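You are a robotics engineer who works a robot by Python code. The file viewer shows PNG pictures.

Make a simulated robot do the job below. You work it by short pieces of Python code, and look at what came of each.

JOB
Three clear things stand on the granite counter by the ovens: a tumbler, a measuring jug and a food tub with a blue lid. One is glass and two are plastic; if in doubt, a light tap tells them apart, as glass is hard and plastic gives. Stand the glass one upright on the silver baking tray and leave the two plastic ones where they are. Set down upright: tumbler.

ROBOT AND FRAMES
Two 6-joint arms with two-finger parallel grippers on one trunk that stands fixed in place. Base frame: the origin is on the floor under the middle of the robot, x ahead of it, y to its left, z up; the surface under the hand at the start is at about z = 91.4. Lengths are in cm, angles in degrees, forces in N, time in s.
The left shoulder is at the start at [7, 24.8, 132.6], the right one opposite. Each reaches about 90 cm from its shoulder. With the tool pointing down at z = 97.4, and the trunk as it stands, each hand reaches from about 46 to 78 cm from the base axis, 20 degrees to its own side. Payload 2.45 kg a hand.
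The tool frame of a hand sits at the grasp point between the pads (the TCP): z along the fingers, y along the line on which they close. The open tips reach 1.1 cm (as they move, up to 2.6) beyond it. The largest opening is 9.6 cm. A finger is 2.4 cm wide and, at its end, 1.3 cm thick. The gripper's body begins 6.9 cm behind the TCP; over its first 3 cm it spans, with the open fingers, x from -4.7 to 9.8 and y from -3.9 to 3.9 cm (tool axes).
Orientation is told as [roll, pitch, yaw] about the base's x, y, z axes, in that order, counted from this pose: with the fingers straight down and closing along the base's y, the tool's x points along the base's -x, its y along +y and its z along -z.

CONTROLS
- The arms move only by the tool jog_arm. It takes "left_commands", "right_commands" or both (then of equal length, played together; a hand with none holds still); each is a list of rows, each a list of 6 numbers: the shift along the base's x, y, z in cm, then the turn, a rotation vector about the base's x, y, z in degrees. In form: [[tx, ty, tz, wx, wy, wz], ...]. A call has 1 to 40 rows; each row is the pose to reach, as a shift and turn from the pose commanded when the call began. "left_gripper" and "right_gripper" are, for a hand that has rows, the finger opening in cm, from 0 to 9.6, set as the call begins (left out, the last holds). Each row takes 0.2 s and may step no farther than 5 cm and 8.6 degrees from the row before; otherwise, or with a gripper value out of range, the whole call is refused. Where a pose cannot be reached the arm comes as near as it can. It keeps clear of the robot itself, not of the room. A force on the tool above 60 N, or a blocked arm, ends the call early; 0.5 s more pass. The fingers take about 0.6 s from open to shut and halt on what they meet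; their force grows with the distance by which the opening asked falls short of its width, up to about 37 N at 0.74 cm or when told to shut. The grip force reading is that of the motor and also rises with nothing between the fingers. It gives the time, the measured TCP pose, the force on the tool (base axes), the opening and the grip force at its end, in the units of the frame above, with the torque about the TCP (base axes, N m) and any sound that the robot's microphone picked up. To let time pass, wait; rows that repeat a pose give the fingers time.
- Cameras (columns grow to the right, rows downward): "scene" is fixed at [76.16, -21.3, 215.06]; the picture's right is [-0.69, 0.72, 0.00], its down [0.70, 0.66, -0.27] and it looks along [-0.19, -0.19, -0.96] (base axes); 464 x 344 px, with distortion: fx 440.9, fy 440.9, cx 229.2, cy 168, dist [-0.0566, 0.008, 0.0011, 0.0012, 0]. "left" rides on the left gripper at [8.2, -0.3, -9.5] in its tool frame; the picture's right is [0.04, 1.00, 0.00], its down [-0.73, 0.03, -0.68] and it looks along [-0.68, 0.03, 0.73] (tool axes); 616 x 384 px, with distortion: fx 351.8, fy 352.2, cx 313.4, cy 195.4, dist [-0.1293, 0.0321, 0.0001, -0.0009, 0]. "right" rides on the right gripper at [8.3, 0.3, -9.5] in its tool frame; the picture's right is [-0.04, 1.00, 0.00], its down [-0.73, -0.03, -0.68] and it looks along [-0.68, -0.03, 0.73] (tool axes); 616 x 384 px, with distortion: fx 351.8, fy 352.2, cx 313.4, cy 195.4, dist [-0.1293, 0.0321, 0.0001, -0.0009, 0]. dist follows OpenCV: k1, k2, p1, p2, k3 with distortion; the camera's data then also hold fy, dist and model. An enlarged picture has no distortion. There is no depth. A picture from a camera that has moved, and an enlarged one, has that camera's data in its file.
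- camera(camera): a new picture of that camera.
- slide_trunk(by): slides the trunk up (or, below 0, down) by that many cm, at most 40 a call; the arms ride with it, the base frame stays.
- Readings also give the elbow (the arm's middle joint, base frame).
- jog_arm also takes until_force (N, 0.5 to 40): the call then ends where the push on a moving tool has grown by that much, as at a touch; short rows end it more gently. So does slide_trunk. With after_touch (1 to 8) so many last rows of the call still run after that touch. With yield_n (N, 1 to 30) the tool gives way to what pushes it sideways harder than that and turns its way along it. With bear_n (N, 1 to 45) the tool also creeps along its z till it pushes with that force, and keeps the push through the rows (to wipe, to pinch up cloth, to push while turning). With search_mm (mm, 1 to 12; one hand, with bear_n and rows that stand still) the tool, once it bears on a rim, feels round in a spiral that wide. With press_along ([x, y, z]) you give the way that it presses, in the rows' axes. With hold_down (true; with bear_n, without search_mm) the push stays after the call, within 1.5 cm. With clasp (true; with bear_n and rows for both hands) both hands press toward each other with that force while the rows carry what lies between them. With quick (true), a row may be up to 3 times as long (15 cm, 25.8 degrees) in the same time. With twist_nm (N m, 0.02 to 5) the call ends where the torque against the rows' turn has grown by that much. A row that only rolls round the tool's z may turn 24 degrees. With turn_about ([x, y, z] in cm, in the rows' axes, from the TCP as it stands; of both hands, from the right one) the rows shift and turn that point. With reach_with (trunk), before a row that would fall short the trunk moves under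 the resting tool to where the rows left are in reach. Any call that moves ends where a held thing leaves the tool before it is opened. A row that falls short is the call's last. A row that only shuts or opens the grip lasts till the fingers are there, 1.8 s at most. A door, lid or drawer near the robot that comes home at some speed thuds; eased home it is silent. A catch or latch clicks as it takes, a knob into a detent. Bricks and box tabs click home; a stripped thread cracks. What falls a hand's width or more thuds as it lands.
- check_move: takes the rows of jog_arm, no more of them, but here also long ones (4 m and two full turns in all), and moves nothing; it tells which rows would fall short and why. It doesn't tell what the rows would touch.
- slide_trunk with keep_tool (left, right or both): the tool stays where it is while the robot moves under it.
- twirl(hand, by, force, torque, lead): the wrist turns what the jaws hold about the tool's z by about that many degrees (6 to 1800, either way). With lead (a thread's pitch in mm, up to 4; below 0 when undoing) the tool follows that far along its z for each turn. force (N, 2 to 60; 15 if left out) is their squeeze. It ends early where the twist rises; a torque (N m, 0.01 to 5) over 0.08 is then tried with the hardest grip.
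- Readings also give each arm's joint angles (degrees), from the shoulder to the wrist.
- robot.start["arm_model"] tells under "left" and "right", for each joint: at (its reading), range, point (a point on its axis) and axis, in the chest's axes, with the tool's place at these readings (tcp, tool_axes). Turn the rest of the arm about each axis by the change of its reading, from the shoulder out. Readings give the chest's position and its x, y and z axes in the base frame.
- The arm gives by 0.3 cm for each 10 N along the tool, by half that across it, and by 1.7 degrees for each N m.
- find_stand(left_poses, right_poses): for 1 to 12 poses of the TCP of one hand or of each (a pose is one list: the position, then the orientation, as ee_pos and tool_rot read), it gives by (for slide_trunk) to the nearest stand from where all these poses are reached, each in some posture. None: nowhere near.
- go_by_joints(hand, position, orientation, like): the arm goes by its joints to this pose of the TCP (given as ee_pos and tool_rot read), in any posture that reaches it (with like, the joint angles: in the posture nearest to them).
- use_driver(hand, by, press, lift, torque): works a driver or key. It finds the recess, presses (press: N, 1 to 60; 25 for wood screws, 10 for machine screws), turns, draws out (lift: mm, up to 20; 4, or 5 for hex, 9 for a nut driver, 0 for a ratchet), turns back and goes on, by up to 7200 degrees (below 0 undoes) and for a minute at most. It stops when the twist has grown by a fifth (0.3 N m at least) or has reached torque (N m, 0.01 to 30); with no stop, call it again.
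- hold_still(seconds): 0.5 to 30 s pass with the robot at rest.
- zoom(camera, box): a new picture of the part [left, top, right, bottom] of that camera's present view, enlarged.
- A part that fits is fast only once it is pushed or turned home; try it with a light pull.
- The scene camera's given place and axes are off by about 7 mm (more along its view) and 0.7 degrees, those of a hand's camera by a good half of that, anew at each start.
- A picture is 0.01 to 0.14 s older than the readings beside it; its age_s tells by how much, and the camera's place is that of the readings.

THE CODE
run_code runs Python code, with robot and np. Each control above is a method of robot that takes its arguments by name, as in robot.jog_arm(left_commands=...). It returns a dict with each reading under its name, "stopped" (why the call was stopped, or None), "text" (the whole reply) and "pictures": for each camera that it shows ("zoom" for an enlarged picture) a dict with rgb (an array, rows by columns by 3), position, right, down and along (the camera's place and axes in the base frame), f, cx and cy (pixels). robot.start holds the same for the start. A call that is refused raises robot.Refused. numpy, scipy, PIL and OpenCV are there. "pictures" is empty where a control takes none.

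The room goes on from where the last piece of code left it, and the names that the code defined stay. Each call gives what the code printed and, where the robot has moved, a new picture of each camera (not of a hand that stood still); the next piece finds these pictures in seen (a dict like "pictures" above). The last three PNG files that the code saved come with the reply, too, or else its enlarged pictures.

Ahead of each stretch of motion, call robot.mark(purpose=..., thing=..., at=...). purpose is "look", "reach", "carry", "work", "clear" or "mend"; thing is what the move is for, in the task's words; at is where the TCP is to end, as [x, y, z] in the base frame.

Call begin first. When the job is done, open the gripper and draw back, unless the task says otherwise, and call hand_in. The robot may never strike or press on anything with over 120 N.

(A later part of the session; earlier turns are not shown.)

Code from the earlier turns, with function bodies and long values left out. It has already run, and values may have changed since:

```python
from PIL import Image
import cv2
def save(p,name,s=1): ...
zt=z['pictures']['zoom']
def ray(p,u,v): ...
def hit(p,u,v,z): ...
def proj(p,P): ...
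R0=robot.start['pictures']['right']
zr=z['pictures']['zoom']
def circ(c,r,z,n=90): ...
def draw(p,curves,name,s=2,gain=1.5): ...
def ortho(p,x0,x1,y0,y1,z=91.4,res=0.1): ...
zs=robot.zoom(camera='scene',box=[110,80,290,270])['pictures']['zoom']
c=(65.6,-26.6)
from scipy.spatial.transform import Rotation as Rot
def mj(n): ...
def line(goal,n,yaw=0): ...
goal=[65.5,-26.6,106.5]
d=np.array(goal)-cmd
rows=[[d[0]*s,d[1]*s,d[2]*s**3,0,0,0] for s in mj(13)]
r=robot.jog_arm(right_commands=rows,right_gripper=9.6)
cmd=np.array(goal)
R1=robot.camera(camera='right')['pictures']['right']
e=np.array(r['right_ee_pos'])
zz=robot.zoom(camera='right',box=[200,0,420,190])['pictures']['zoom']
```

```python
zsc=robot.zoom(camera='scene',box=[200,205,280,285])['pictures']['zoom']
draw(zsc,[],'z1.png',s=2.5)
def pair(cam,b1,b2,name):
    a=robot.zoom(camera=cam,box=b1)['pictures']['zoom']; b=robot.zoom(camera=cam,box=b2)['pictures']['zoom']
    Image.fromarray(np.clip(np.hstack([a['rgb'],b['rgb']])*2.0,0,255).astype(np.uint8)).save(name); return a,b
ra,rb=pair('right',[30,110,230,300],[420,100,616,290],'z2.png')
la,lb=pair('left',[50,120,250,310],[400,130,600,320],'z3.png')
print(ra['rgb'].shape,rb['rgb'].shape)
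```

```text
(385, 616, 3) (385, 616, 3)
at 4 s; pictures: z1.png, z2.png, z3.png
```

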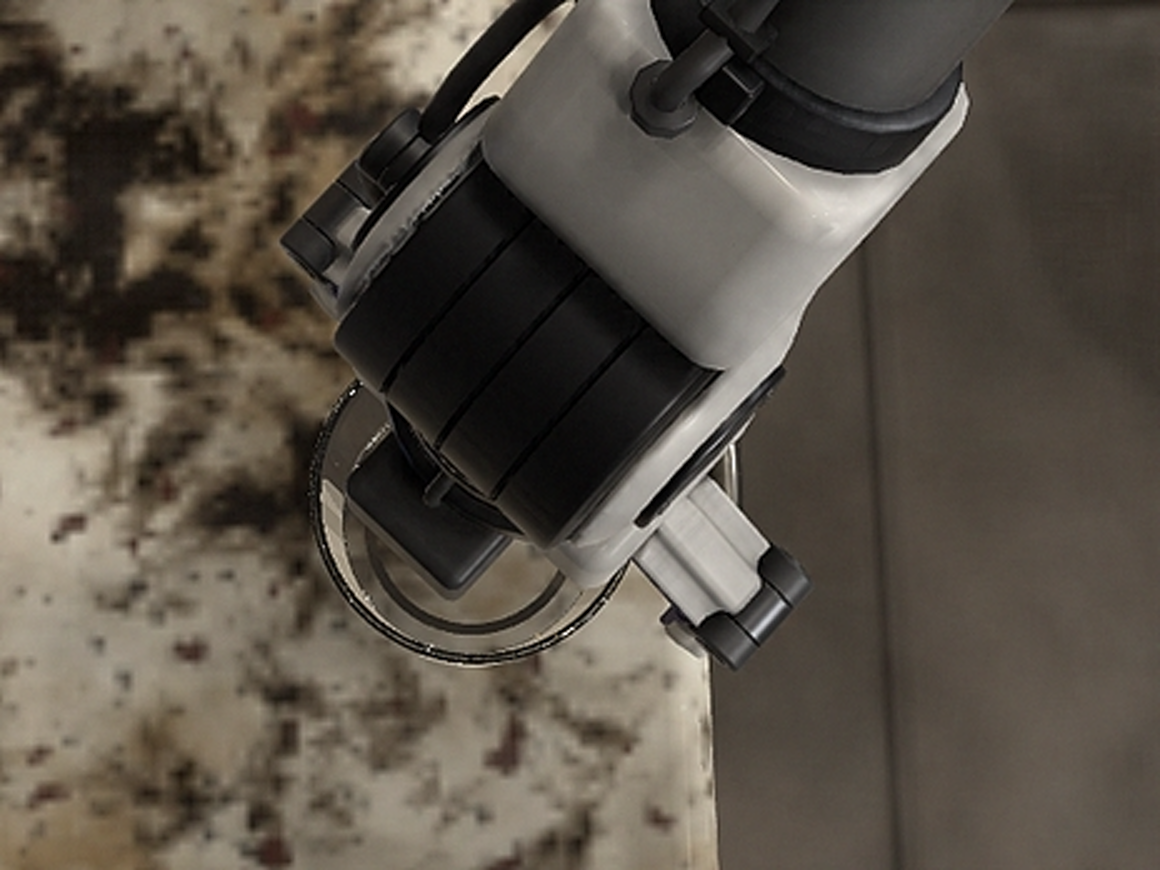

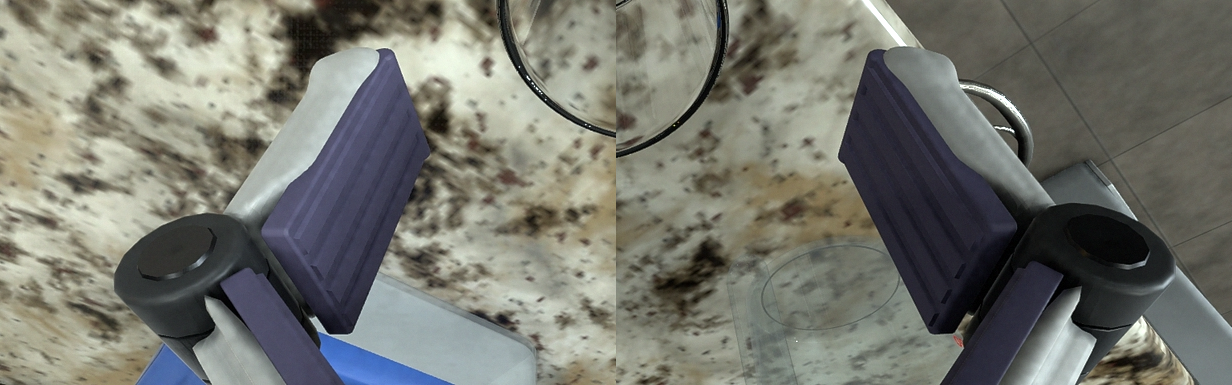

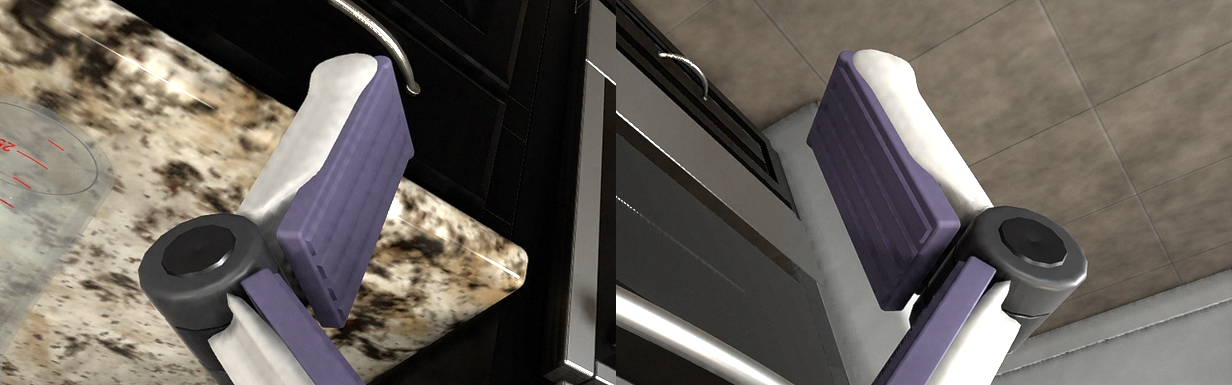

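```python
from scipy.optimize import least_squares
# granite correspondences between R0, R1 and the scene picture
x0,x1,y0,y1=40,100,-70,-10
A=ortho(R0,x0,x1,y0,y1); B=ortho(R1,x0,x1,y0,y1); 
zs2=zs
g=lambda I:cv2.GaussianBlur(cv2.cvtColor(I,cv2.COLOR_RGB2GRAY),(0,0),1.5)
ga,gb=g(A),g(B); M=[]
for x in np.arange(46,94,2.):
  for y in np.arange(-64,-16,2.):
    cc=int((x-x0)*10); rr=int(round((y1-0.1-y)*10)); w=20; s=20
    T=gb[rr-w:rr+w+1,cc-w:cc+w+1]
    if T.std()<10 or T.min()==0: continue
    m=cv2.matchTemplate(ga[rr-w-s:rr+w+s+1,cc-w-s:cc+w+s+1],T,cv2.TM_CCOEFF_NORMED); _,mx,_,l=cv2.minMaxLoc(m)
    if mx>0.95 and 0<l[0]<2*s and 0<l[1]<2*s:
        sub=lambda a,b,c_:0.5*(a-c_)/(a-2*b+c_)
        dx=(l[0]+sub(m[l[1],l[0]-1],mx,m[l[1],l[0]+1])-s)/10; dy=-(l[1]+sub(m[l[1]-1,l[0]],mx,m[l[1]+1,l[0]])-s)/10
        M.append((x,y,dx,dy))
M=np.array(M); print(len(M),np.round(M[::4],2))
P1=np.c_[M[:,:2],np.full(len(M),91.4)]; P0=np.c_[M[:,:2]+M[:,2:],np.full(len(M),91.4)]
def res(q):
    Rm=Rot.from_rotvec(np.radians(q[:3])).as_matrix(); out=[]
    for P,p in ((P0,R0),(P1,R1)):
        o=np.array(p['position']); d=(P-o)@Rm.T; o=o+[0,0,q[3]]
        out.append(o+d*((91.4-o[2])/d[:,2])[:,None])
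    return (out[0]-out[1])[:,:2].ravel()
sol=least_squares(res,np.zeros(4),loss='soft_l1',f_scale=0.05); print('rot,dz',sol.x,np.median(abs(sol.fun)))
def fingers(a,b,pa,pb,e,Rm=np.eye(3)):
    for (u,v),(u2,v2) in zip(pa,pb):
        d1=Rm@ray(a,u,v); d2=Rm@ray(b,u2-616,v2); d1/=-d1[2]; d2/=-d2[2]
        k=9.57/np.linalg.norm(d2-d1); print(np.round(np.array(a['position'])+k*(d1+d2)/2-e,2),np.round(k*(d2-d1),2))
Rm=Rot.from_rotvec(np.radians(sol.x[:3])).as_matrix()
print('right nominal'); fingers(ra,rb,[(393,53),(430,154),(291,236),(351,332)],[(868,54),(839,157),(988,234),(931,332)],e)
print('right corrected'); fingers(ra,rb,[(393,53),(430,154),(291,236),(351,332)],[(868,54),(839,157),(988,234),(931,332)],e,Rm)
print('left nominal'); fingers(la,lb,[(391,60),(413,153),(298,236),(342,326)],[(841,55),(807,141),(937,223),(881,309)],np.array(r['left_ee_pos']))
```

```text
85 [[ 6.4e+01 -4.6e+01  2.5e-01  4.1e-01]
 [ 6.4e+01 -3.8e+01  2.2e-01  2.7e-01]
 [ 6.6e+01 -4.4e+01  2.2e-01  3.7e-01]
 [ 6.6e+01 -3.6e+01  1.7e-01  2.3e-01]
 [ 6.8e+01 -4.2e+01  1.6e-01  3.1e-01]
 [ 7.0e+01 -5.0e+01  1.7e-01  4.5e-01]
 [ 7.0e+01 -4.2e+01  1.7e-01  3.1e-01]
 [ 7.2e+01 -5.2e+01  1.3e-01  4.8e-01]
 [ 7.2e+01 -3.6e+01  8.0e-02  2.0e-01]
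 [ 7.4e+01 -4.6e+01  1.0e-01  3.5e-01]
 [ 7.6e+01 -5.0e+01  7.0e-02  4.2e-01]
 [ 7.8e+01 -5.4e+01  7.0e-02  4.9e-01]
 [ 8.0e+01 -5.8e+01  6.0e-02  5.6e-01]
 [ 8.0e+01 -3.4e+01 -4.0e-02  1.3e-01]
 [ 8.2e+01 -3.6e+01 -8.0e-02  1.8e-01]
 [ 8.4e+01 -3.6e+01 -1.0e-01  1.7e-01]
 [ 8.6e+01 -3.8e+01 -1.3e-01  1.7e-01]
 [ 8.8e+01 -3.6e+01 -1.7e-01  1.2e-01]
 [ 9.0e+01 -4.0e+01 -1.6e-01  1.9e-01]
 [ 9.0e+01 -3.2e+01 -1.8e-01  6.0e-02]
 [ 9.2e+01 -3.8e+01 -2.0e-01  1.8e-01]
 [ 9.2e+01 -3.0e+01 -1.9e-01  6.0e-02]]
rot,dz [ 0.3114773  -0.26299337  0.17596765 -0.49265177] 0.007384942747361123
right nominal
[-2.54  0.29 -0.43] [-0.04  9.57  0.  ]
[-0.23  0.3  -0.4 ] [-0.08  9.57  0.  ]
[-2.6   0.33  3.93] [-0.01  9.57  0.  ]
[-0.5   0.31  3.91] [-0.08  9.57  0.  ]
right corrected
[-2.5   0.37 -0.4 ] [-0.04  9.57  0.  ]
[-0.19  0.39 -0.37] [-0.07  9.57  0.  ]
[-2.58  0.4   3.96] [0.01 9.57 0.  ]
[-0.47  0.39  3.95] [-0.04  9.57  0.  ]
left nominal
[-1.23  0.13 -0.65] [-0.06  9.57  0.  ]
[ 1.07  0.1  -0.64] [-0.14  9.57  0.  ]
[-1.44  0.09  3.72] [-0.2   9.57  0.  ]
[0.78 0.1  3.7 ] [-0.21  9.57  0.  ]
at 4 s; pictures: none, as the robot has not moved
```

```python
off=np.array([1.38,-0.38,-0.49])
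def fix(p):
    q=dict(p); q['position']=np.array(p['position'])+off
    for k in ('right','down','along'): q[k]=Rm@np.array(p[k])
    return q
zzf=fix(zz); zrf=fix(zr)
rim=[(297,440),(935,450),(615,726),(620,139),(380,640),(850,635),(400,222),(835,220)]
rim2=[(854,380),(838,415),(805,446),(765,472)]
def res2(q):
    o=[np.linalg.norm(hit(zzf,u/2-.25,v/2-.25,q[2])[:2]-q[:2])-q[3] for u,v in rim]
    o+=[np.linalg.norm(hit(zrf,u/2-.25,v/2-.25,q[2])[:2]-q[:2])-q[3] for u,v in rim2]
    return o
s2=least_squares(res2,[66.5,-27,100.3,4]); print(s2.x,np.round(s2.fun,2))
ring=[(458,200),(773,215),(618,373),(620,45)]
print('foot ring',np.round([hit(zzf,u/2-.25,v/2-.25,91.5) for u,v in ring],2))
ka=hit(zsc,(280+333)/2/2.5,(238+190)/2/2.5,e[2]+4.9); kb=hit(zsc,(737+810)/2/2.5,(668+590)/2/2.5,e[2]+4.9)
print('knuckles',ka,kb,(ka+kb)/2,'rim',hit(zt,426/2,353/2,100.3))
kb=hit(zsc,737/2.5,668/2.5,e[2]+4.9); ka=hit(zsc,280/2.5,240/2.5,e[2]+4.9); print(ka,kb,(ka+kb)/2)
Rf=fix(R0)
for n,(u,v) in dict(a=(38,15),b=(309,172),c=(166,319),d=(-3,260)).items(): print(n,hit(Rf,u,v,93.5))
```

```text
[ 66.77096574 -26.92064535 100.6130105    3.98927957] [-0.06 -0.02 -0.01  0.06  0.06 -0.01 -0.03  0.04 -0.04 -0.01 -0.    0.03]
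foot ring [[ 66.42 -29.65  91.5 ]
 [ 66.88 -24.19  91.5 ]
 [ 69.7  -27.02  91.5 ]
 [ 64.1  -26.74  91.5 ]]
knuckles [ 67.64037999 -34.09219914 111.61      ] [ 67.1546773  -20.76101219 111.61      ] [ 67.39752865 -27.42660566 111.61      ] rim [ 68.70695237 -27.88467851 100.3       ]
[ 68.44313266 -34.11585157 111.61      ] [ 68.28402077 -20.7743515  111.61      ] [ 68.36357672 -27.44510153 111.61      ]
a [ 38.47304713 -71.1828888   93.5       ]
b [ 54.44161949 -51.84531094  93.5       ]
c [ 83.50670143 -76.07710431  93.5       ]
d [ 67.86256897 -95.66751385  93.5       ]
at 4 s; pictures: none, as the robot has not moved
```

```python
goal=np.array([66.75,-26.92,98.2]); d=goal-e
s=mj(9); sl=np.minimum(1,np.array([.2,.55,.85,1,1,1,1,1,1]))
rows=[[d[0]*a,d[1]*a,d[2]*b,0,0,0] for a,b in zip(sl,s)]
robot.mark(purpose='reach',thing='tumbler',at=goal.tolist())
r=robot.jog_arm(right_commands=rows)
print(r['stopped'],r['right_ee_pos'],r['right_contact_force'])
if r['stopped'] is None and np.linalg.norm(r['right_contact_force'])<4:
    r=robot.jog_arm(right_commands=[[0]*6],right_gripper=7.4)
    print(r['text'])
```

```text
None [66.76, -27.03, 98.83] [-2.1, -2.2, 13.9]
at 6 s; pictures: scene, right
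```

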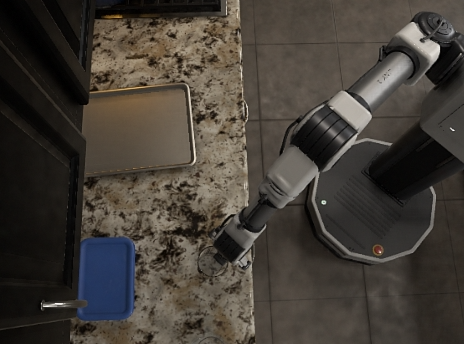

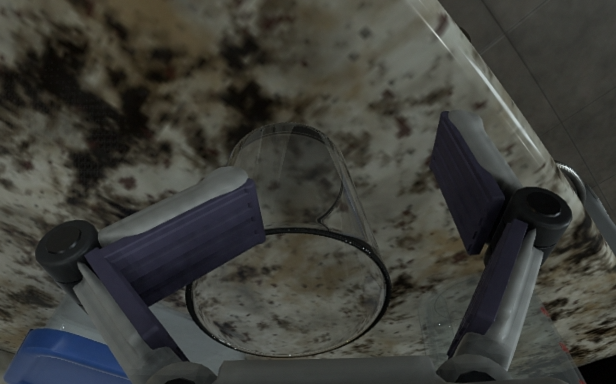

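```python
print(r['text'])
R2=robot.camera(camera='right')['pictures']['right']; R2f=fix(R2)
c=(66.77,-26.92)
draw(R2f,[(circ(c,3.2,91.4),(255,0,0)),(circ(c,4.0,100.6),(0,255,0))],'z1.png')
zsc2=robot.zoom(camera='scene',box=[180,210,270,290])['pictures']['zoom']
draw(zsc2,[],'z2.png',s=2.5)
zz2=robot.zoom(camera='right',box=[100,100,460,384])['pictures']['zoom']
draw(zz2,[],'z3.png',s=2,gain=2)
```

```text
t: 5.9
left_ee_pos: [67.82, 24.93, 113.12]
left_tool_rot: [0.0, 0.0, 0.1]
left_contact_force: [0.0, -0.3, -0.3]
left_wrist_torque: [-0.03, -0.03, 0.01]
left_opening: 9.59
left_finger_force: 0.1
left_joint angles: [122.0, 0.0, 0.0, 68.1, 0.0, -53.7, -0.1]
left_elbow: [40.47, 24.86, 149.96]
right_ee_pos: [66.76, -27.03, 98.83]
right_tool_rot: [-0.7, -0.6, -0.2]
right_contact_force: [-2.1, -2.2, 13.9]
right_wrist_torque: [-0.21, -0.19, -0.08]
right_opening: 9.08
right_finger_force: 0.0
right_joint angles: [108.2, 2.1, 0.0, 67.7, -2.1, -39.7, -0.3]
right_elbow: [43.89, -26.31, 141.52]
right joints allow a turn about the tool's z of: [170.0, -170.0]
trunk travel left (down, up): [-81.1, 2.9]
chest position: [0.38, -0.02, 132.55]
chest axes: [[1.0, 0.0005, -0.0029], [-0.0005, 1.0, 0.0], [0.0029, 0.0, 1.0]]
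at 6 s; pictures: z1.png, z2.png, z3.png
```

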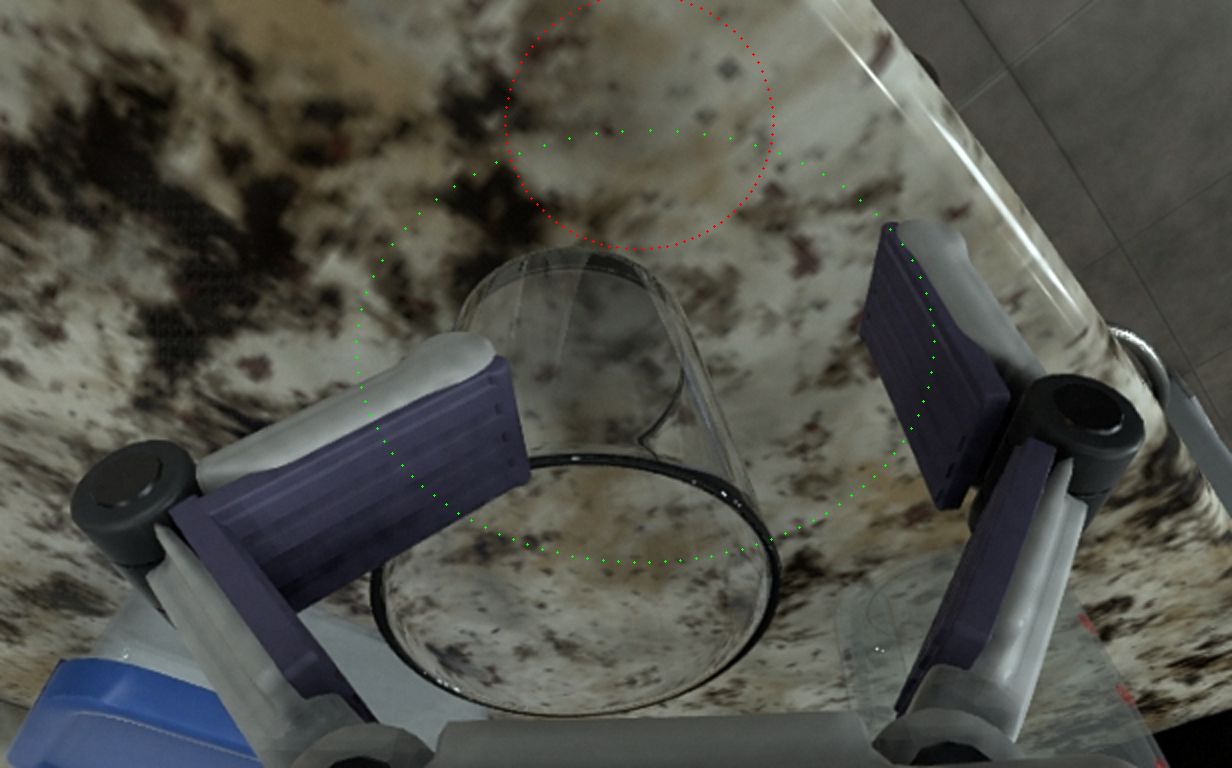

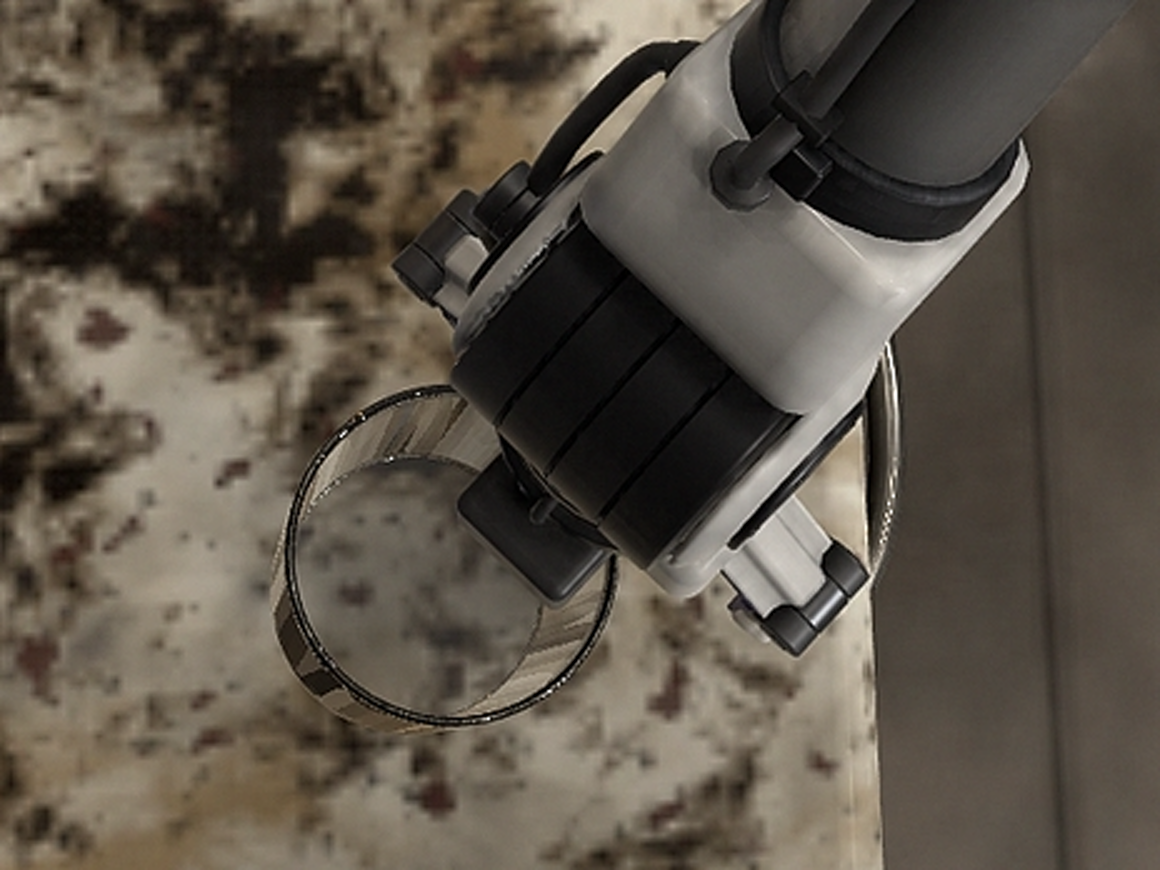

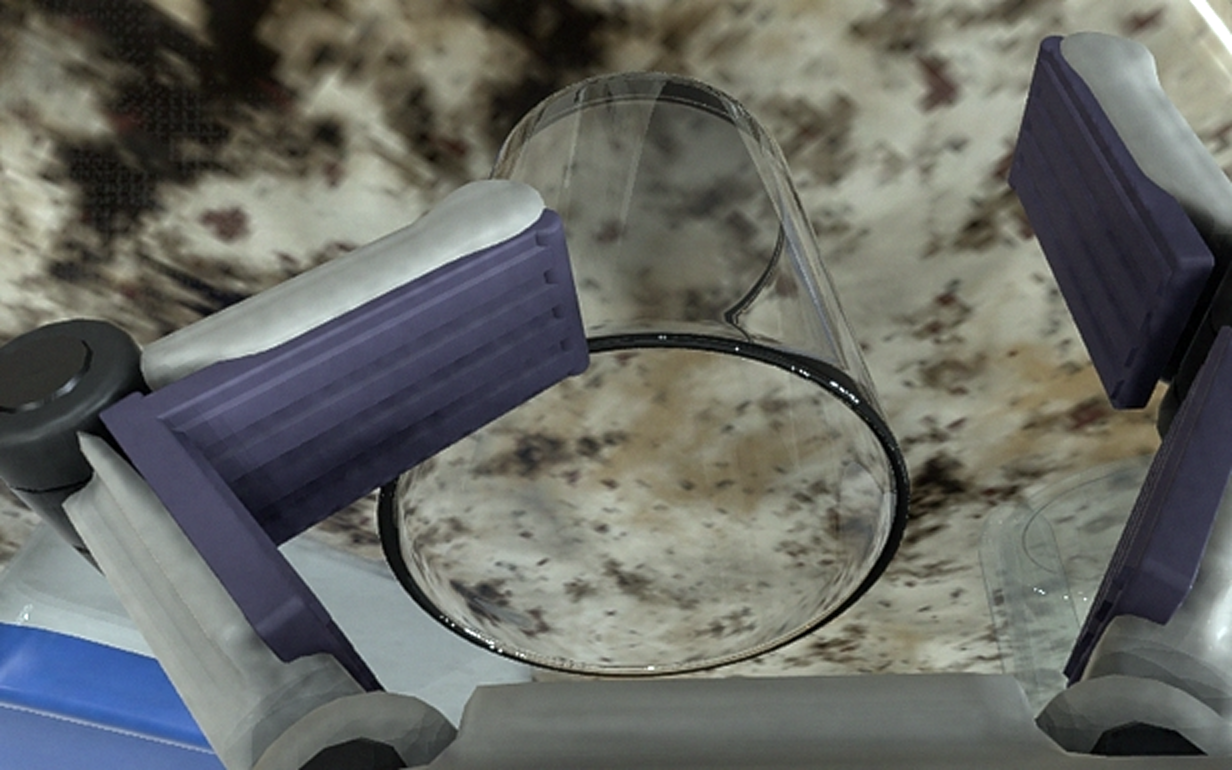

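```python
zz2f=fix(zz2)
rimh=[(377,520),(909,497),(640,676),(665,335),(590,341),(800,358),(870,410),(880,580),(780,646),(500,653),(415,600)]
rims=[(285,550),(460,726),(440,385),(340,432),(620,575),(565,680),(345,690),(305,478)]
def fixs(p):
    q=dict(p); return q
soff=hit(zt,426/2-.25,353/2-.25,100.6)-np.array([66.77,-26.92,100.6]); print(soff)
zs2f=dict(zsc2); zs2f['position']=np.array(zsc2['position'])-soff
def rr(p,u,v,C,n):
    o=np.array(p['position']); d=ray(p,u,v); P=o+d*((C-o)@n)/(d@n); return np.linalg.norm(P-C)-3.99
def res3(q):
    n=np.array([q[3],q[4],1]); n/=np.linalg.norm(n)
    return [rr(zz2f,u/2-.25,v/2-.25,q[:3],n) for u,v in rimh]+[rr(zs2f,u/2.5-.3,v/2.5-.3,q[:3],n) for u,v in rims]
s3=least_squares(res3,[71,-27,100.6,0,0]); print(s3.x,np.round(s3.fun,2),np.degrees(np.arctan(np.hypot(*s3.x[3:]))))
n=np.array([*s3.x[3:],1]); n/=np.linalg.norm(n); print('base',s3.x[:3]-9.2*n)
```

```text
[ 1.95604248 -0.96825943  0.        ]
[ 7.17801552e+01 -2.82868807e+01  1.01004124e+02 -1.10237415e-01
  7.16616135e-02] [-0.13 -0.13  0.08 -0.03 -0.05  0.03 -0.09 -0.05 -0.04  0.01 -0.08 -0.06
 -0.09 -0.   -0.09  0.01 -0.09 -0.03 -0.09] 7.490431323882403
base [ 72.78568505 -28.9405416   91.88263095]
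at 6 s; pictures: none, as the robot has not moved
```

```python
robot.mark(purpose='mend',thing='tumbler',at=[66.75,-26.92,106.0])
zs_=np.cumsum([.2,.25,.25,.25,.25,.3,.3,.3,.35,.35,.4,.4,.5,.6,.7,.8,.8,.5,.3])
r=robot.jog_arm(right_commands=[[0,0,z,0,0,0] for z in zs_])
print(r['text'])
```

```text
t: 10.0
left_ee_pos: [67.97, 24.87, 113.0]
left_tool_rot: [0.0, 0.1, 0.1]
left_contact_force: [0.0, 1.5, 0.7]
left_wrist_torque: [0.01, 0.02, 0.0]
left_opening: 9.59
left_finger_force: 0.1
left_joint angles: [122.3, 0.0, 0.0, 68.6, 0.0, -53.5, -0.1]
left_elbow: [40.49, 24.42, 149.92]
right_ee_pos: [66.82, -27.04, 105.95]
right_tool_rot: [0.1, 0.1, 0.0]
right_contact_force: [-0.3, 1.1, 0.2]
right_wrist_torque: [0.03, 0.0, -0.02]
right_opening: 9.61
right_finger_force: 0.0
right_joint angles: [116.8, 2.5, 0.0, 71.8, -1.5, -44.8, -1.2]
right_elbow: [41.92, -26.47, 146.82]
right joints allow a turn about the tool's z of: [170.0, -170.0]
trunk travel left (down, up): [-81.1, 2.9]
chest position: [0.64, -0.06, 132.56]
chest axes: [[1.0, 0.0, -0.005], [0.0, 1.0, 0.0], [0.005, 0.0, 1.0]]
at 10 s; pictures: scene, right
```

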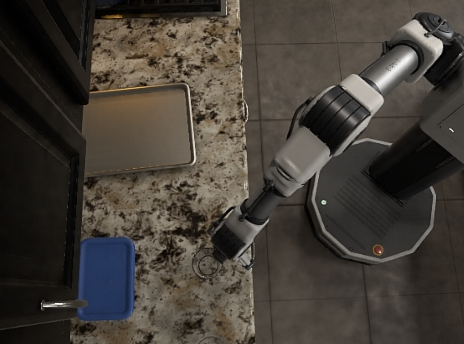

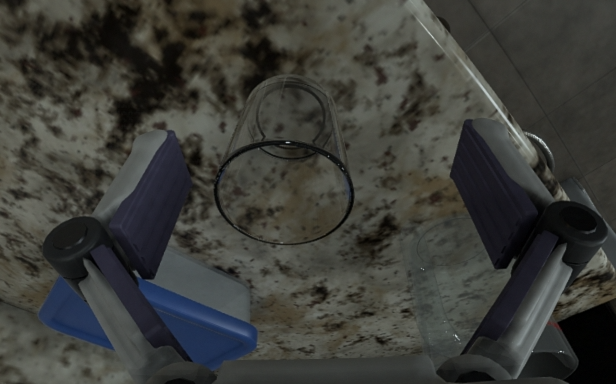

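```python
e=np.array(r['right_ee_pos'])
z3=robot.zoom(camera='right',box=[180,60,400,255])['pictures']['zoom']; z3f=fix(z3)
draw(z3f,[(circ((72.8,-28.9),3.99,100.6),(0,255,0))],'z1.png')
zsc3=robot.zoom(camera='scene',box=[160,230,270,344])['pictures']['zoom']
zs3f=dict(zsc3); zs3f['position']=np.array(zsc3['position'])-soff
draw(zs3f,[(circ((72.8,-28.9),3.99,100.6),(0,255,0))],'z2.png',s=2.5)
```

```text
at 10 s; pictures: z1.png, z2.png
```

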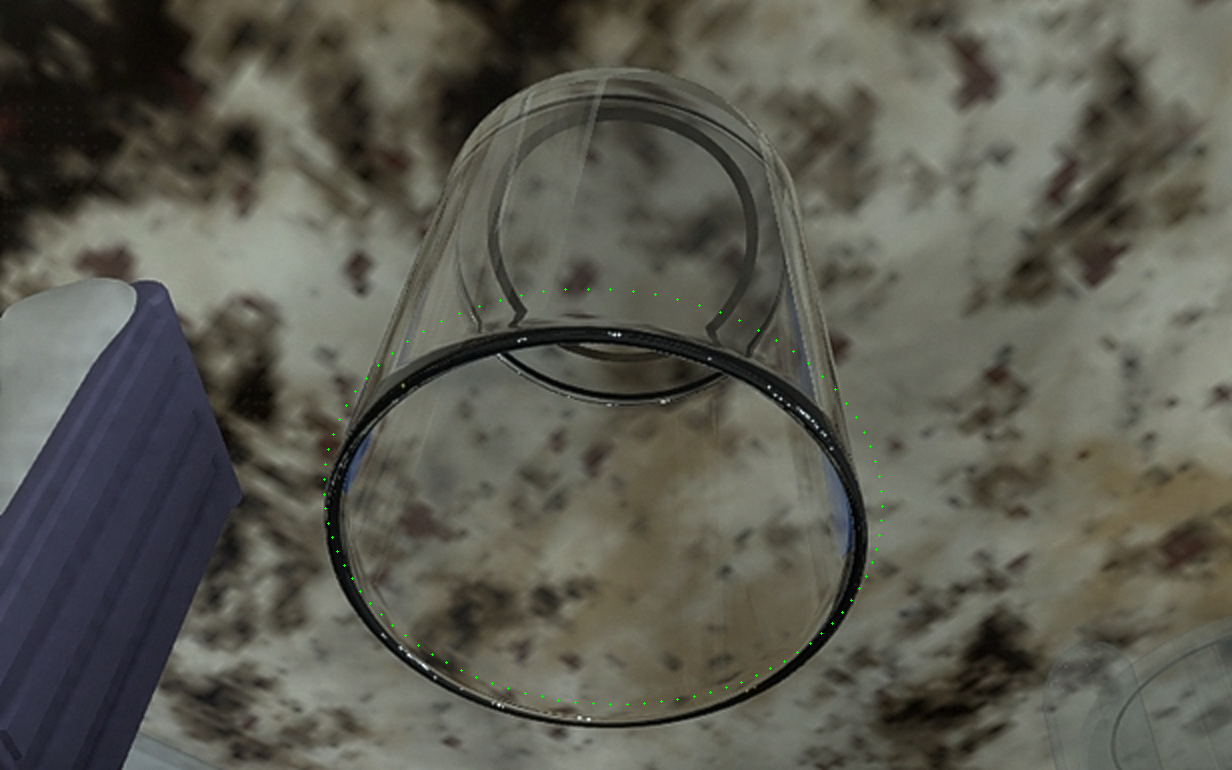

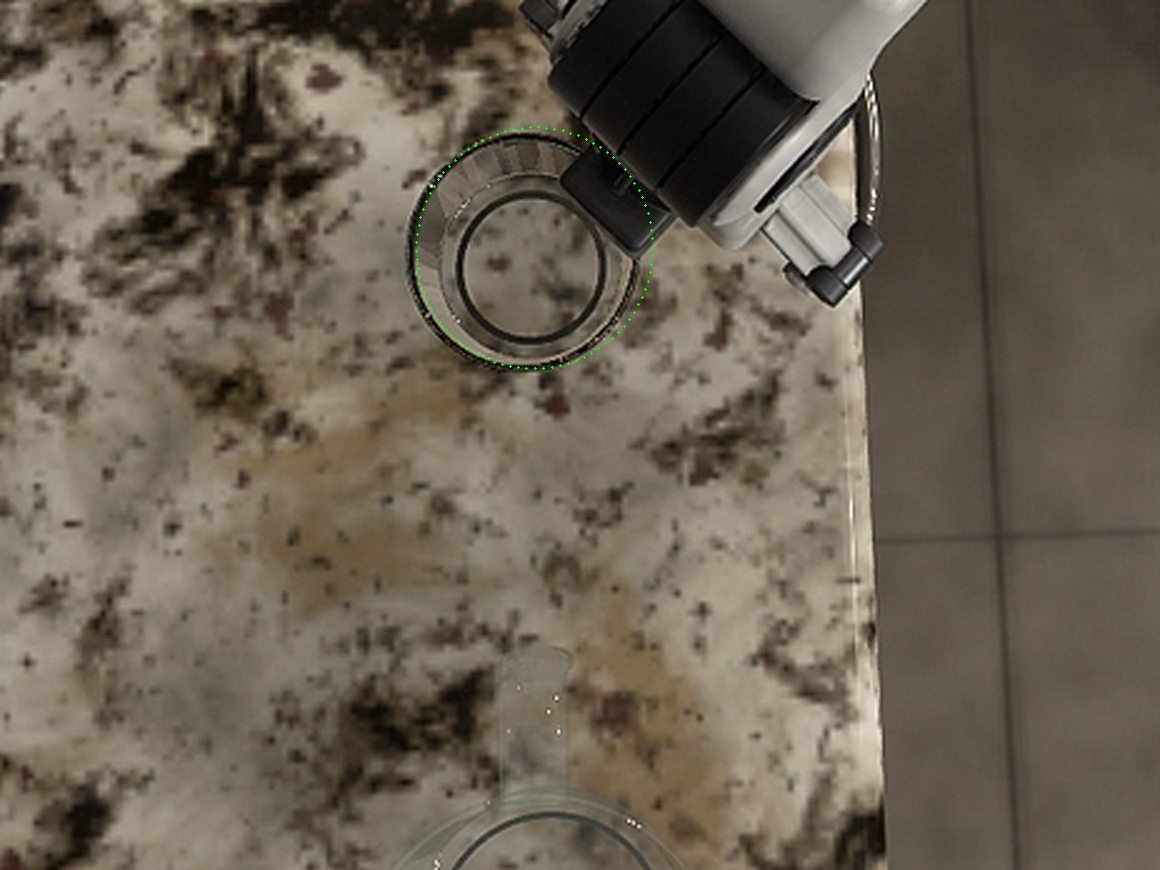

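```python
rim3=[(324,520),(868,540),(610,727),(605,326),(400,660),(790,670),(400,381),(800,396),(500,340),(500,715)]
def res4(q,h=None):
    return [np.linalg.norm(hit(z3f,u/2-.25,v/2-.25,q[2])[:2]-q[:2])-3.99 for u,v in rim3]
s4=least_squares(res4,[73,-29,100.6]); print(s4.x,np.round(s4.fun,2))
print('ring',np.round([hit(z3f,u/2-.25,v/2-.25,91.5) for u,v in [(488,235),(760,235),(622,108),(622,362)]],2))
print('scene rim',hit(zs3f,(407+640)/2/2.5-.3,(131+372)/2/2.5-.3,100.6))
for h in (95,105): print('handle',hit(zs3f,535/2.5,647/2.5,h))
# pad midpoint, as the corrected camera sees it
ra2,rb2=pair('right',[30,110,230,300],[420,100,616,290],'z2.png')
fingers(fix(ra2),fix(rb2),[(393,53),(430,154),(291,236),(351,332)],[(868,54),(839,157),(988,234),(931,332)],e)
print(robot.check_move(right_commands=[[*(np.array([73.3,-29.1,104])-e),0,0,0],[*(np.array([73.3,-29.1,98])-e),0,0,0]])['text'])
```

```text
[ 73.35248935 -29.06334426 100.6314214 ] [-0.05 -0.02 -0.    0.04 -0.   -0.09 -0.02  0.08 -0.05  0.1 ]
ring [[ 73.26 -31.73  91.5 ]
 [ 73.47 -26.38  91.5 ]
 [ 70.74 -28.88  91.5 ]
 [ 76.41 -29.34  91.5 ]]
scene rim [ 73.15989111 -29.05212042 100.6       ]
handle [ 82.35413108 -19.86284687  95.        ]
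handle [ 81.67528937 -19.90190182 105.        ]
[-1.04  0.06 -0.79] [-0.05  9.57  0.  ]
[ 1.27  0.08 -0.75] [-0.08  9.57  0.  ]
[-1.13  0.09  3.57] [0.   9.57 0.  ]
[0.97 0.07 3.56] [-0.05  9.57  0.  ]
every row is in reach
at 10 s; pictures: scene, z2.png
```

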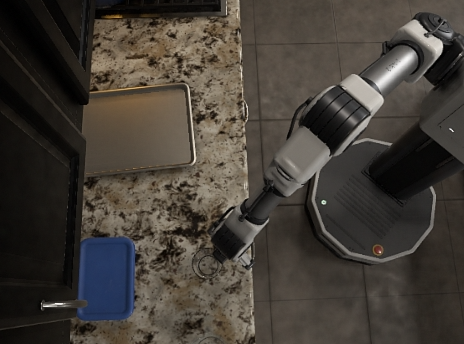

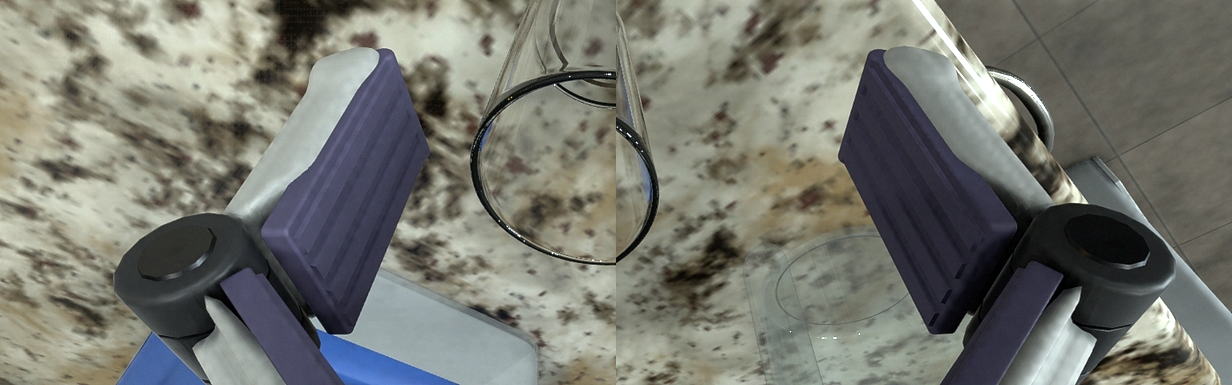

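```python
goal=np.array([73.3,-29.07,102.8]); d=goal-e
rows=[[d[0]*a,d[1]*a,d[2]*a**2,0,0,0] for a in mj(7)]
robot.mark(purpose='mend',thing='tumbler',at=goal.tolist())
r=robot.jog_arm(right_commands=rows); e=np.array(r['right_ee_pos'])
print(r['stopped'],e,r['right_tool_rot'],r['right_contact_force'],r['right_opening'])
z4=robot.zoom(camera='right',box=[130,20,510,260])['pictures']['zoom']; z4f=fix(z4)
pads=np.array([e+[dx,dy,100.6-e[2]] for dx in np.linspace(-1.2,1.2,12) for dy in (-4.8,4.8)])
draw(z4f,[(circ((73.3,-29.07),3.99,100.6),(0,255,0)),(pads,(255,255,0))],'z1.png')
```

```text
None [ 73.24 -29.01 102.97] [0.2, 0.1, 0.0] [0.2, 0.4, -0.6] 9.61
at 12 s; pictures: scene, right, z1.png
```

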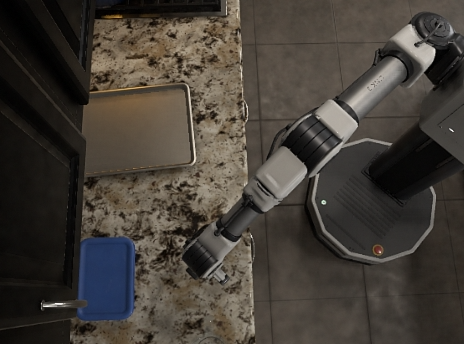

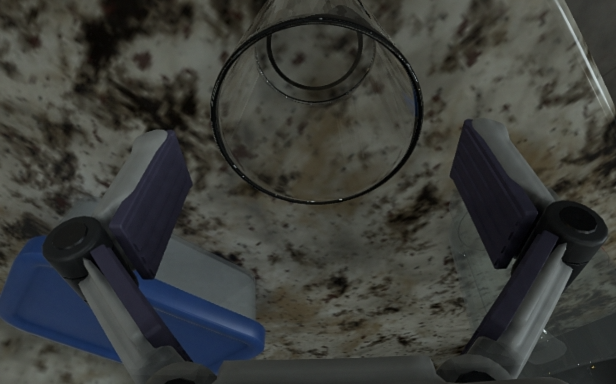

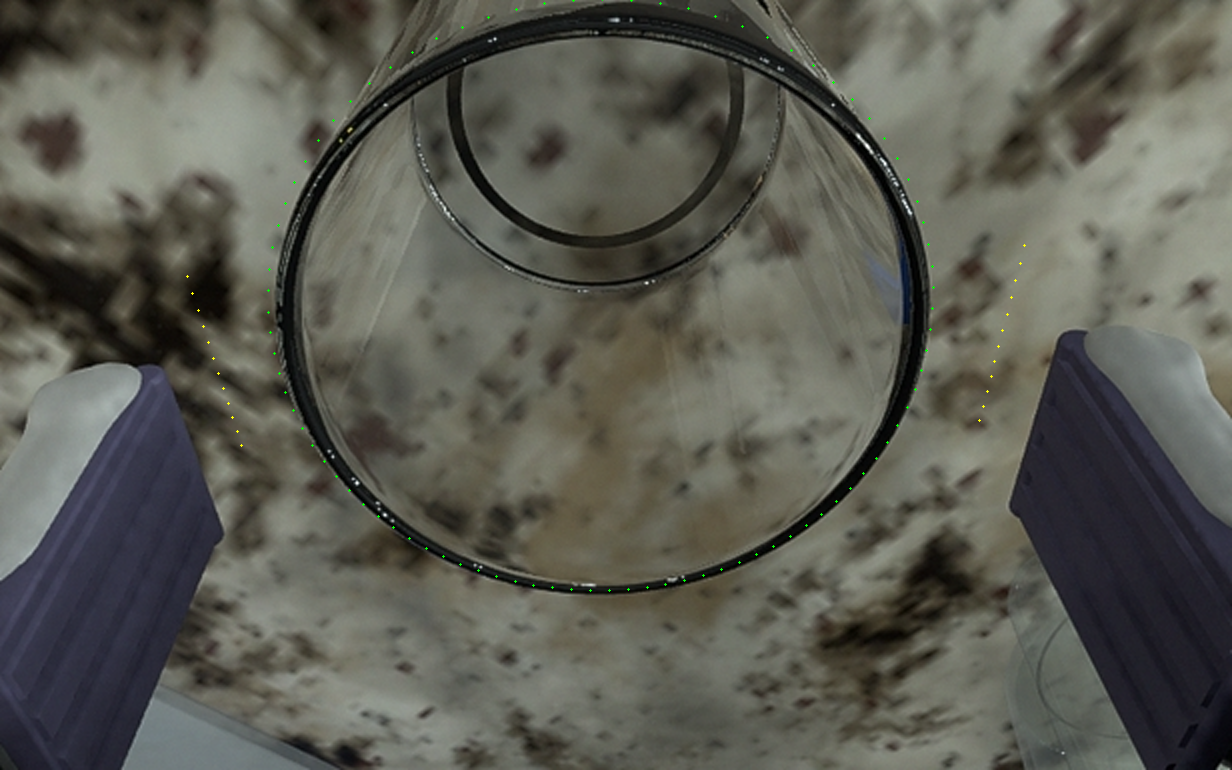

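```python
goal=np.array([73.32,-29.05,98.2]); d=goal-e
rows=[[d[0]*min(1,3*a),d[1]*min(1,3*a),d[2]*a,0,0,0] for a in np.linspace(0.1,1,10)]
robot.mark(purpose='reach',thing='tumbler',at=goal.tolist())
r=robot.jog_arm(right_commands=rows,until_force=3); e=np.array(r['right_ee_pos'])
print(r['stopped'],e,r['right_tool_rot'],r['right_contact_force'],r['right_opening'])
if r['stopped'] is None and np.linalg.norm(r['right_contact_force'])<3 and r['right_opening']>9.45 and e[2]<98.6:
    r=robot.jog_arm(right_commands=[[0]*6],right_gripper=7.3)
    print(r['text'])
```

```text
None [ 73.27 -29.03  98.11] [0.2, 0.2, 0.0] [1.0, -0.6, 0.5] 9.61
t: 16.2
left_ee_pos: [68.05, 24.73, 113.06]
left_tool_rot: [0.0, 0.1, 0.1]
left_contact_force: [0.4, 0.3, 0.2]
left_mean force: [-0.1, 0.09, 0.18]
left_wrist_torque: [0.01, 0.0, -0.01]
left_opening: 9.59
left_finger_force: 0.1
left_joint angles: [122.3, 0.0, 0.0, 68.5, 0.0, -53.5, 0.0]
left_elbow: [40.49, 24.42, 149.92]
right_ee_pos: [73.3, -29.05, 98.12]
right_tool_rot: [0.2, 0.2, 0.0]
right_contact_force: [-0.6, -0.5, 0.8]
right_mean force: [0.16, -0.49, 0.5]
right_wrist_torque: [-0.01, -0.01, 0.02]
right_opening: 7.79
right_finger_force: 21.8
right_joint angles: [94.9, 3.8, 0.0, 36.2, -0.3, -58.5, -3.6]
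right_elbow: [44.35, -27.43, 132.73]
right joints allow a turn about the tool's z of: [170.0, -160.0]
trunk travel left (down, up): [-81.1, 2.9]
chest position: [0.66, -0.08, 132.56]
chest axes: [[1.0, 0.0, -0.0051], [0.0, 1.0, 0.0001], [0.0051, -0.0001, 1.0]]
at 16 s; pictures: scene, right
```

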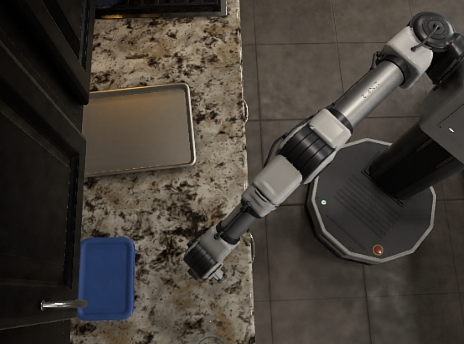

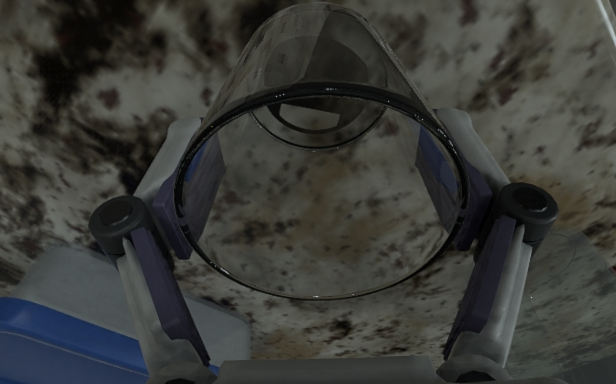

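```python
e=np.array(r['right_ee_pos'])
goal=np.array([56.0,-69.5,99.6]); d=goal-e
N=26; t=np.arange(1,N+1)/N
ss=lambda x:0.5-0.5*np.cos(np.pi*np.clip(x,0,1))
h=ss((t-0.10)/0.80); zc=6.0*ss(t/0.26)-(6.0-d[2])*ss((t-0.76)/0.24)
rows=[[d[0]*a,d[1]*a,b,0,0,-20*a] for a,b in zip(h,zc)]
print(np.round(np.c_[e[0]+d[0]*h,e[1]+d[1]*h,zc],1)[::2].tolist())
print(robot.check_move(right_commands=rows)['text'])
robot.mark(purpose='carry',thing='tumbler',at=[56.0,-69.5,98.3])
r=robot.jog_arm(right_commands=rows); e=np.array(r['right_ee_pos'])
print(r['text'])
```

```text
[[73.3, -29.0, 0.3], [73.3, -29.1, 2.5], [72.7, -30.4, 5.1], [71.5, -33.4, 6.0], [69.6, -37.8, 6.0], [67.2, -43.3, 6.0], [64.6, -49.3, 6.0], [62.1, -55.3, 6.0], [59.7, -60.8, 6.0], [57.8, -65.2, 6.0], [56.6, -68.2, 5.6], [56.0, -69.5, 3.6], [56.0, -69.5, 1.8]]
every row is in reach
t: 22.4
left_ee_pos: [68.05, 24.72, 113.15]
left_tool_rot: [0.0, 0.1, 0.1]
left_contact_force: [0.3, 0.2, 0.8]
left_wrist_torque: [0.01, -0.03, -0.03]
left_opening: 9.59
left_finger_force: 0.0
left_joint angles: [122.1, 0.1, 0.0, 68.3, 0.0, -53.6, -0.2]
left_elbow: [40.64, 25.0, 149.77]
right_ee_pos: [55.99, -69.43, 99.6]
right_tool_rot: [0.0, 0.3, -19.8]
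right_contact_force: [-0.1, 0.2, -3.0]
right_wrist_torque: [-0.02, -0.01, 0.03]
right_opening: 7.79
right_finger_force: 20.8
right_joint angles: [100.2, 44.3, 0.0, 39.4, -8.4, -58.2, -19.7]
right_elbow: [33.93, -51.38, 134.5]
right joints allow a turn about the tool's z of: [190.0, -150.0]
trunk travel left (down, up): [-81.1, 2.9]
chest position: [0.65, -0.3, 132.6]
chest axes: [[1.0, 0.0, -0.0048], [0.0, 1.0, 0.002], [0.0048, -0.002, 1.0]]
at 22 s; pictures: scene, right
```

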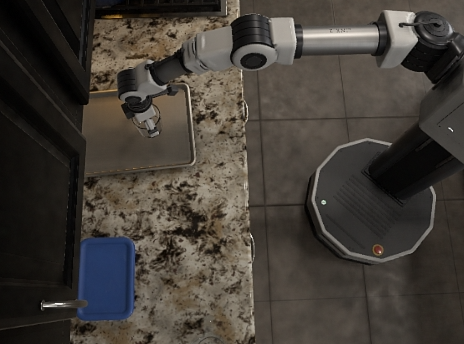

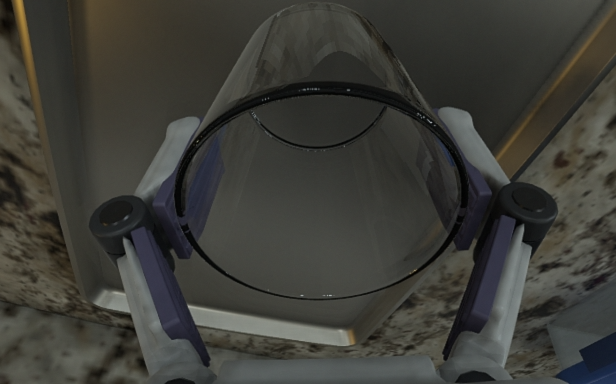

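```python
robot.mark(purpose='carry',thing='tumbler',at=[56.0,-69.5,98.2])
zs_=np.cumsum([.35,.3,.2,.15,.12,.12,.12,.12,.12,.12,.12,.12])
r=robot.jog_arm(right_commands=[[0,0,-z,0,0,0] for z in zs_],until_force=3.5); e=np.array(r['right_ee_pos'])
print(r['text'])
```

```text
t: 24.1
left_ee_pos: [68.05, 24.71, 113.15]
left_tool_rot: [0.0, 0.1, 0.1]
left_contact_force: [-0.1, -0.6, 0.8]
left_wrist_torque: [0.03, 0.02, 0.0]
left_opening: 9.59
left_finger_force: 0.0
left_joint angles: [122.1, 0.1, 0.0, 68.3, 0.0, -53.6, -0.1]
left_elbow: [40.64, 25.0, 149.77]
right_ee_pos: [55.89, -69.43, 98.5]
right_tool_rot: [0.0, 0.2, -19.6]
right_contact_force: [0.4, 0.7, -2.4]
right_wrist_torque: [0.04, 0.01, 0.03]
right_opening: 7.79
right_finger_force: 20.7
right_joint angles: [98.3, 43.9, 0.0, 38.1, -6.7, -58.0, -20.3]
right_elbow: [34.26, -50.76, 133.56]
right joints allow a turn about the tool's z of: [190.0, -150.0]
trunk travel left (down, up): [-81.1, 2.9]
chest position: [0.65, -0.31, 132.6]
chest axes: [[1.0, 0.0, -0.0049], [0.0, 1.0, 0.002], [0.0049, -0.002, 1.0]]
stopped in row 6 (right hand): the force on the tool changed by as much as was asked; the commanded pose now lies on the row's line, as far along as the tool got
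at 24 s; pictures: scene, right
```

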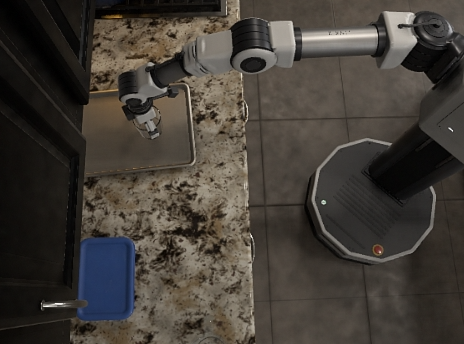

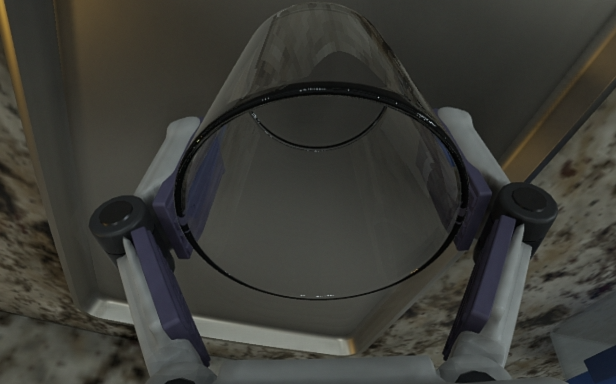

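```python
r=robot.jog_arm(right_commands=[[0,0,-0.15,0,0,0]]*2); e=np.array(r['right_ee_pos'])
print(r['stopped'],e,r['right_contact_force'],r.get('right_mean force'),r['right_wrist_torque'])
```

```text
None [ 55.84 -69.45  98.48] [1.0, 0.5, 1.1] None [0.02, 0.03, 0.01]
at 25 s; pictures: scene
```

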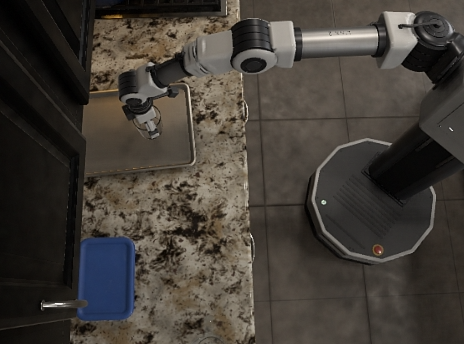

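```python
robot.mark(purpose='clear',thing='tumbler',at=[45.8,-59.5,110.0])
r=robot.jog_arm(right_commands=[[0]*6],right_gripper=9.6)
print(r['stopped'],r['right_opening'],r['right_contact_force'])
if r['right_opening']>9.4:
    zz_=[.3,1,2,3.1,4.2,5.3,6.4,7.5,8.6,9.6,10.4,11,11.4,11.5]
    hh=[0,0,0,0,0,0,.04,.14,.3,.5,.7,.86,.96,1]
    r=robot.jog_arm(right_commands=[[-10*a,10*a,z,0,0,0] for a,z in zip(hh,zz_)])
    print(r['text'])
    zf=robot.zoom(camera='scene',box=[90,70,210,180])['pictures']['zoom']; draw(zf,[],'z1.png',s=2)
    zg=robot.zoom(camera='scene',box=[60,220,270,344])['pictures']['zoom']; draw(zg,[],'z2.png',s=2)
    R5=fix(robot.camera(camera='right')['pictures']['right'])
    draw(R5,[(circ((55.85,-69.45),3.99,101.0),(0,255,0)),(circ((55.85,-69.45),2.8,91.8),(255,0,0))],'z3.png')
```

```text
None 9.57 [0.0, 1.1, 0.3]
t: 29.0
left_ee_pos: [68.03, 24.72, 113.16]
left_tool_rot: [0.0, 0.1, 0.1]
left_contact_force: [-0.5, 0.3, 0.1]
left_wrist_torque: [-0.02, 0.01, 0.0]
left_opening: 9.59
left_finger_force: 0.1
left_joint angles: [121.9, 0.1, 0.0, 68.0, 0.0, -53.8, -0.1]
left_elbow: [40.43, 24.86, 150.07]
right_ee_pos: [46.01, -59.31, 109.98]
right_tool_rot: [0.1, 0.1, -20.3]
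right_contact_force: [-0.1, -0.3, -0.1]
right_wrist_torque: [-0.01, 0.02, 0.0]
right_opening: 9.57
right_finger_force: 0.0
right_joint angles: [150.3, 62.9, 0.0, 93.8, -64.8, -58.5, 24.2]
right_elbow: [18.09, -58.3, 146.08]
right joints allow a turn about the tool's z of: [150.0, -190.0]
trunk travel left (down, up): [-81.1, 2.9]
chest position: [0.63, -0.19, 132.74]
chest axes: [[1.0, 0.0, -0.0039], [0.0, 1.0, 0.0017], [0.0039, -0.0017, 1.0]]
at 29 s; pictures: scene, right, z1.png, z2.png, z3.png
```

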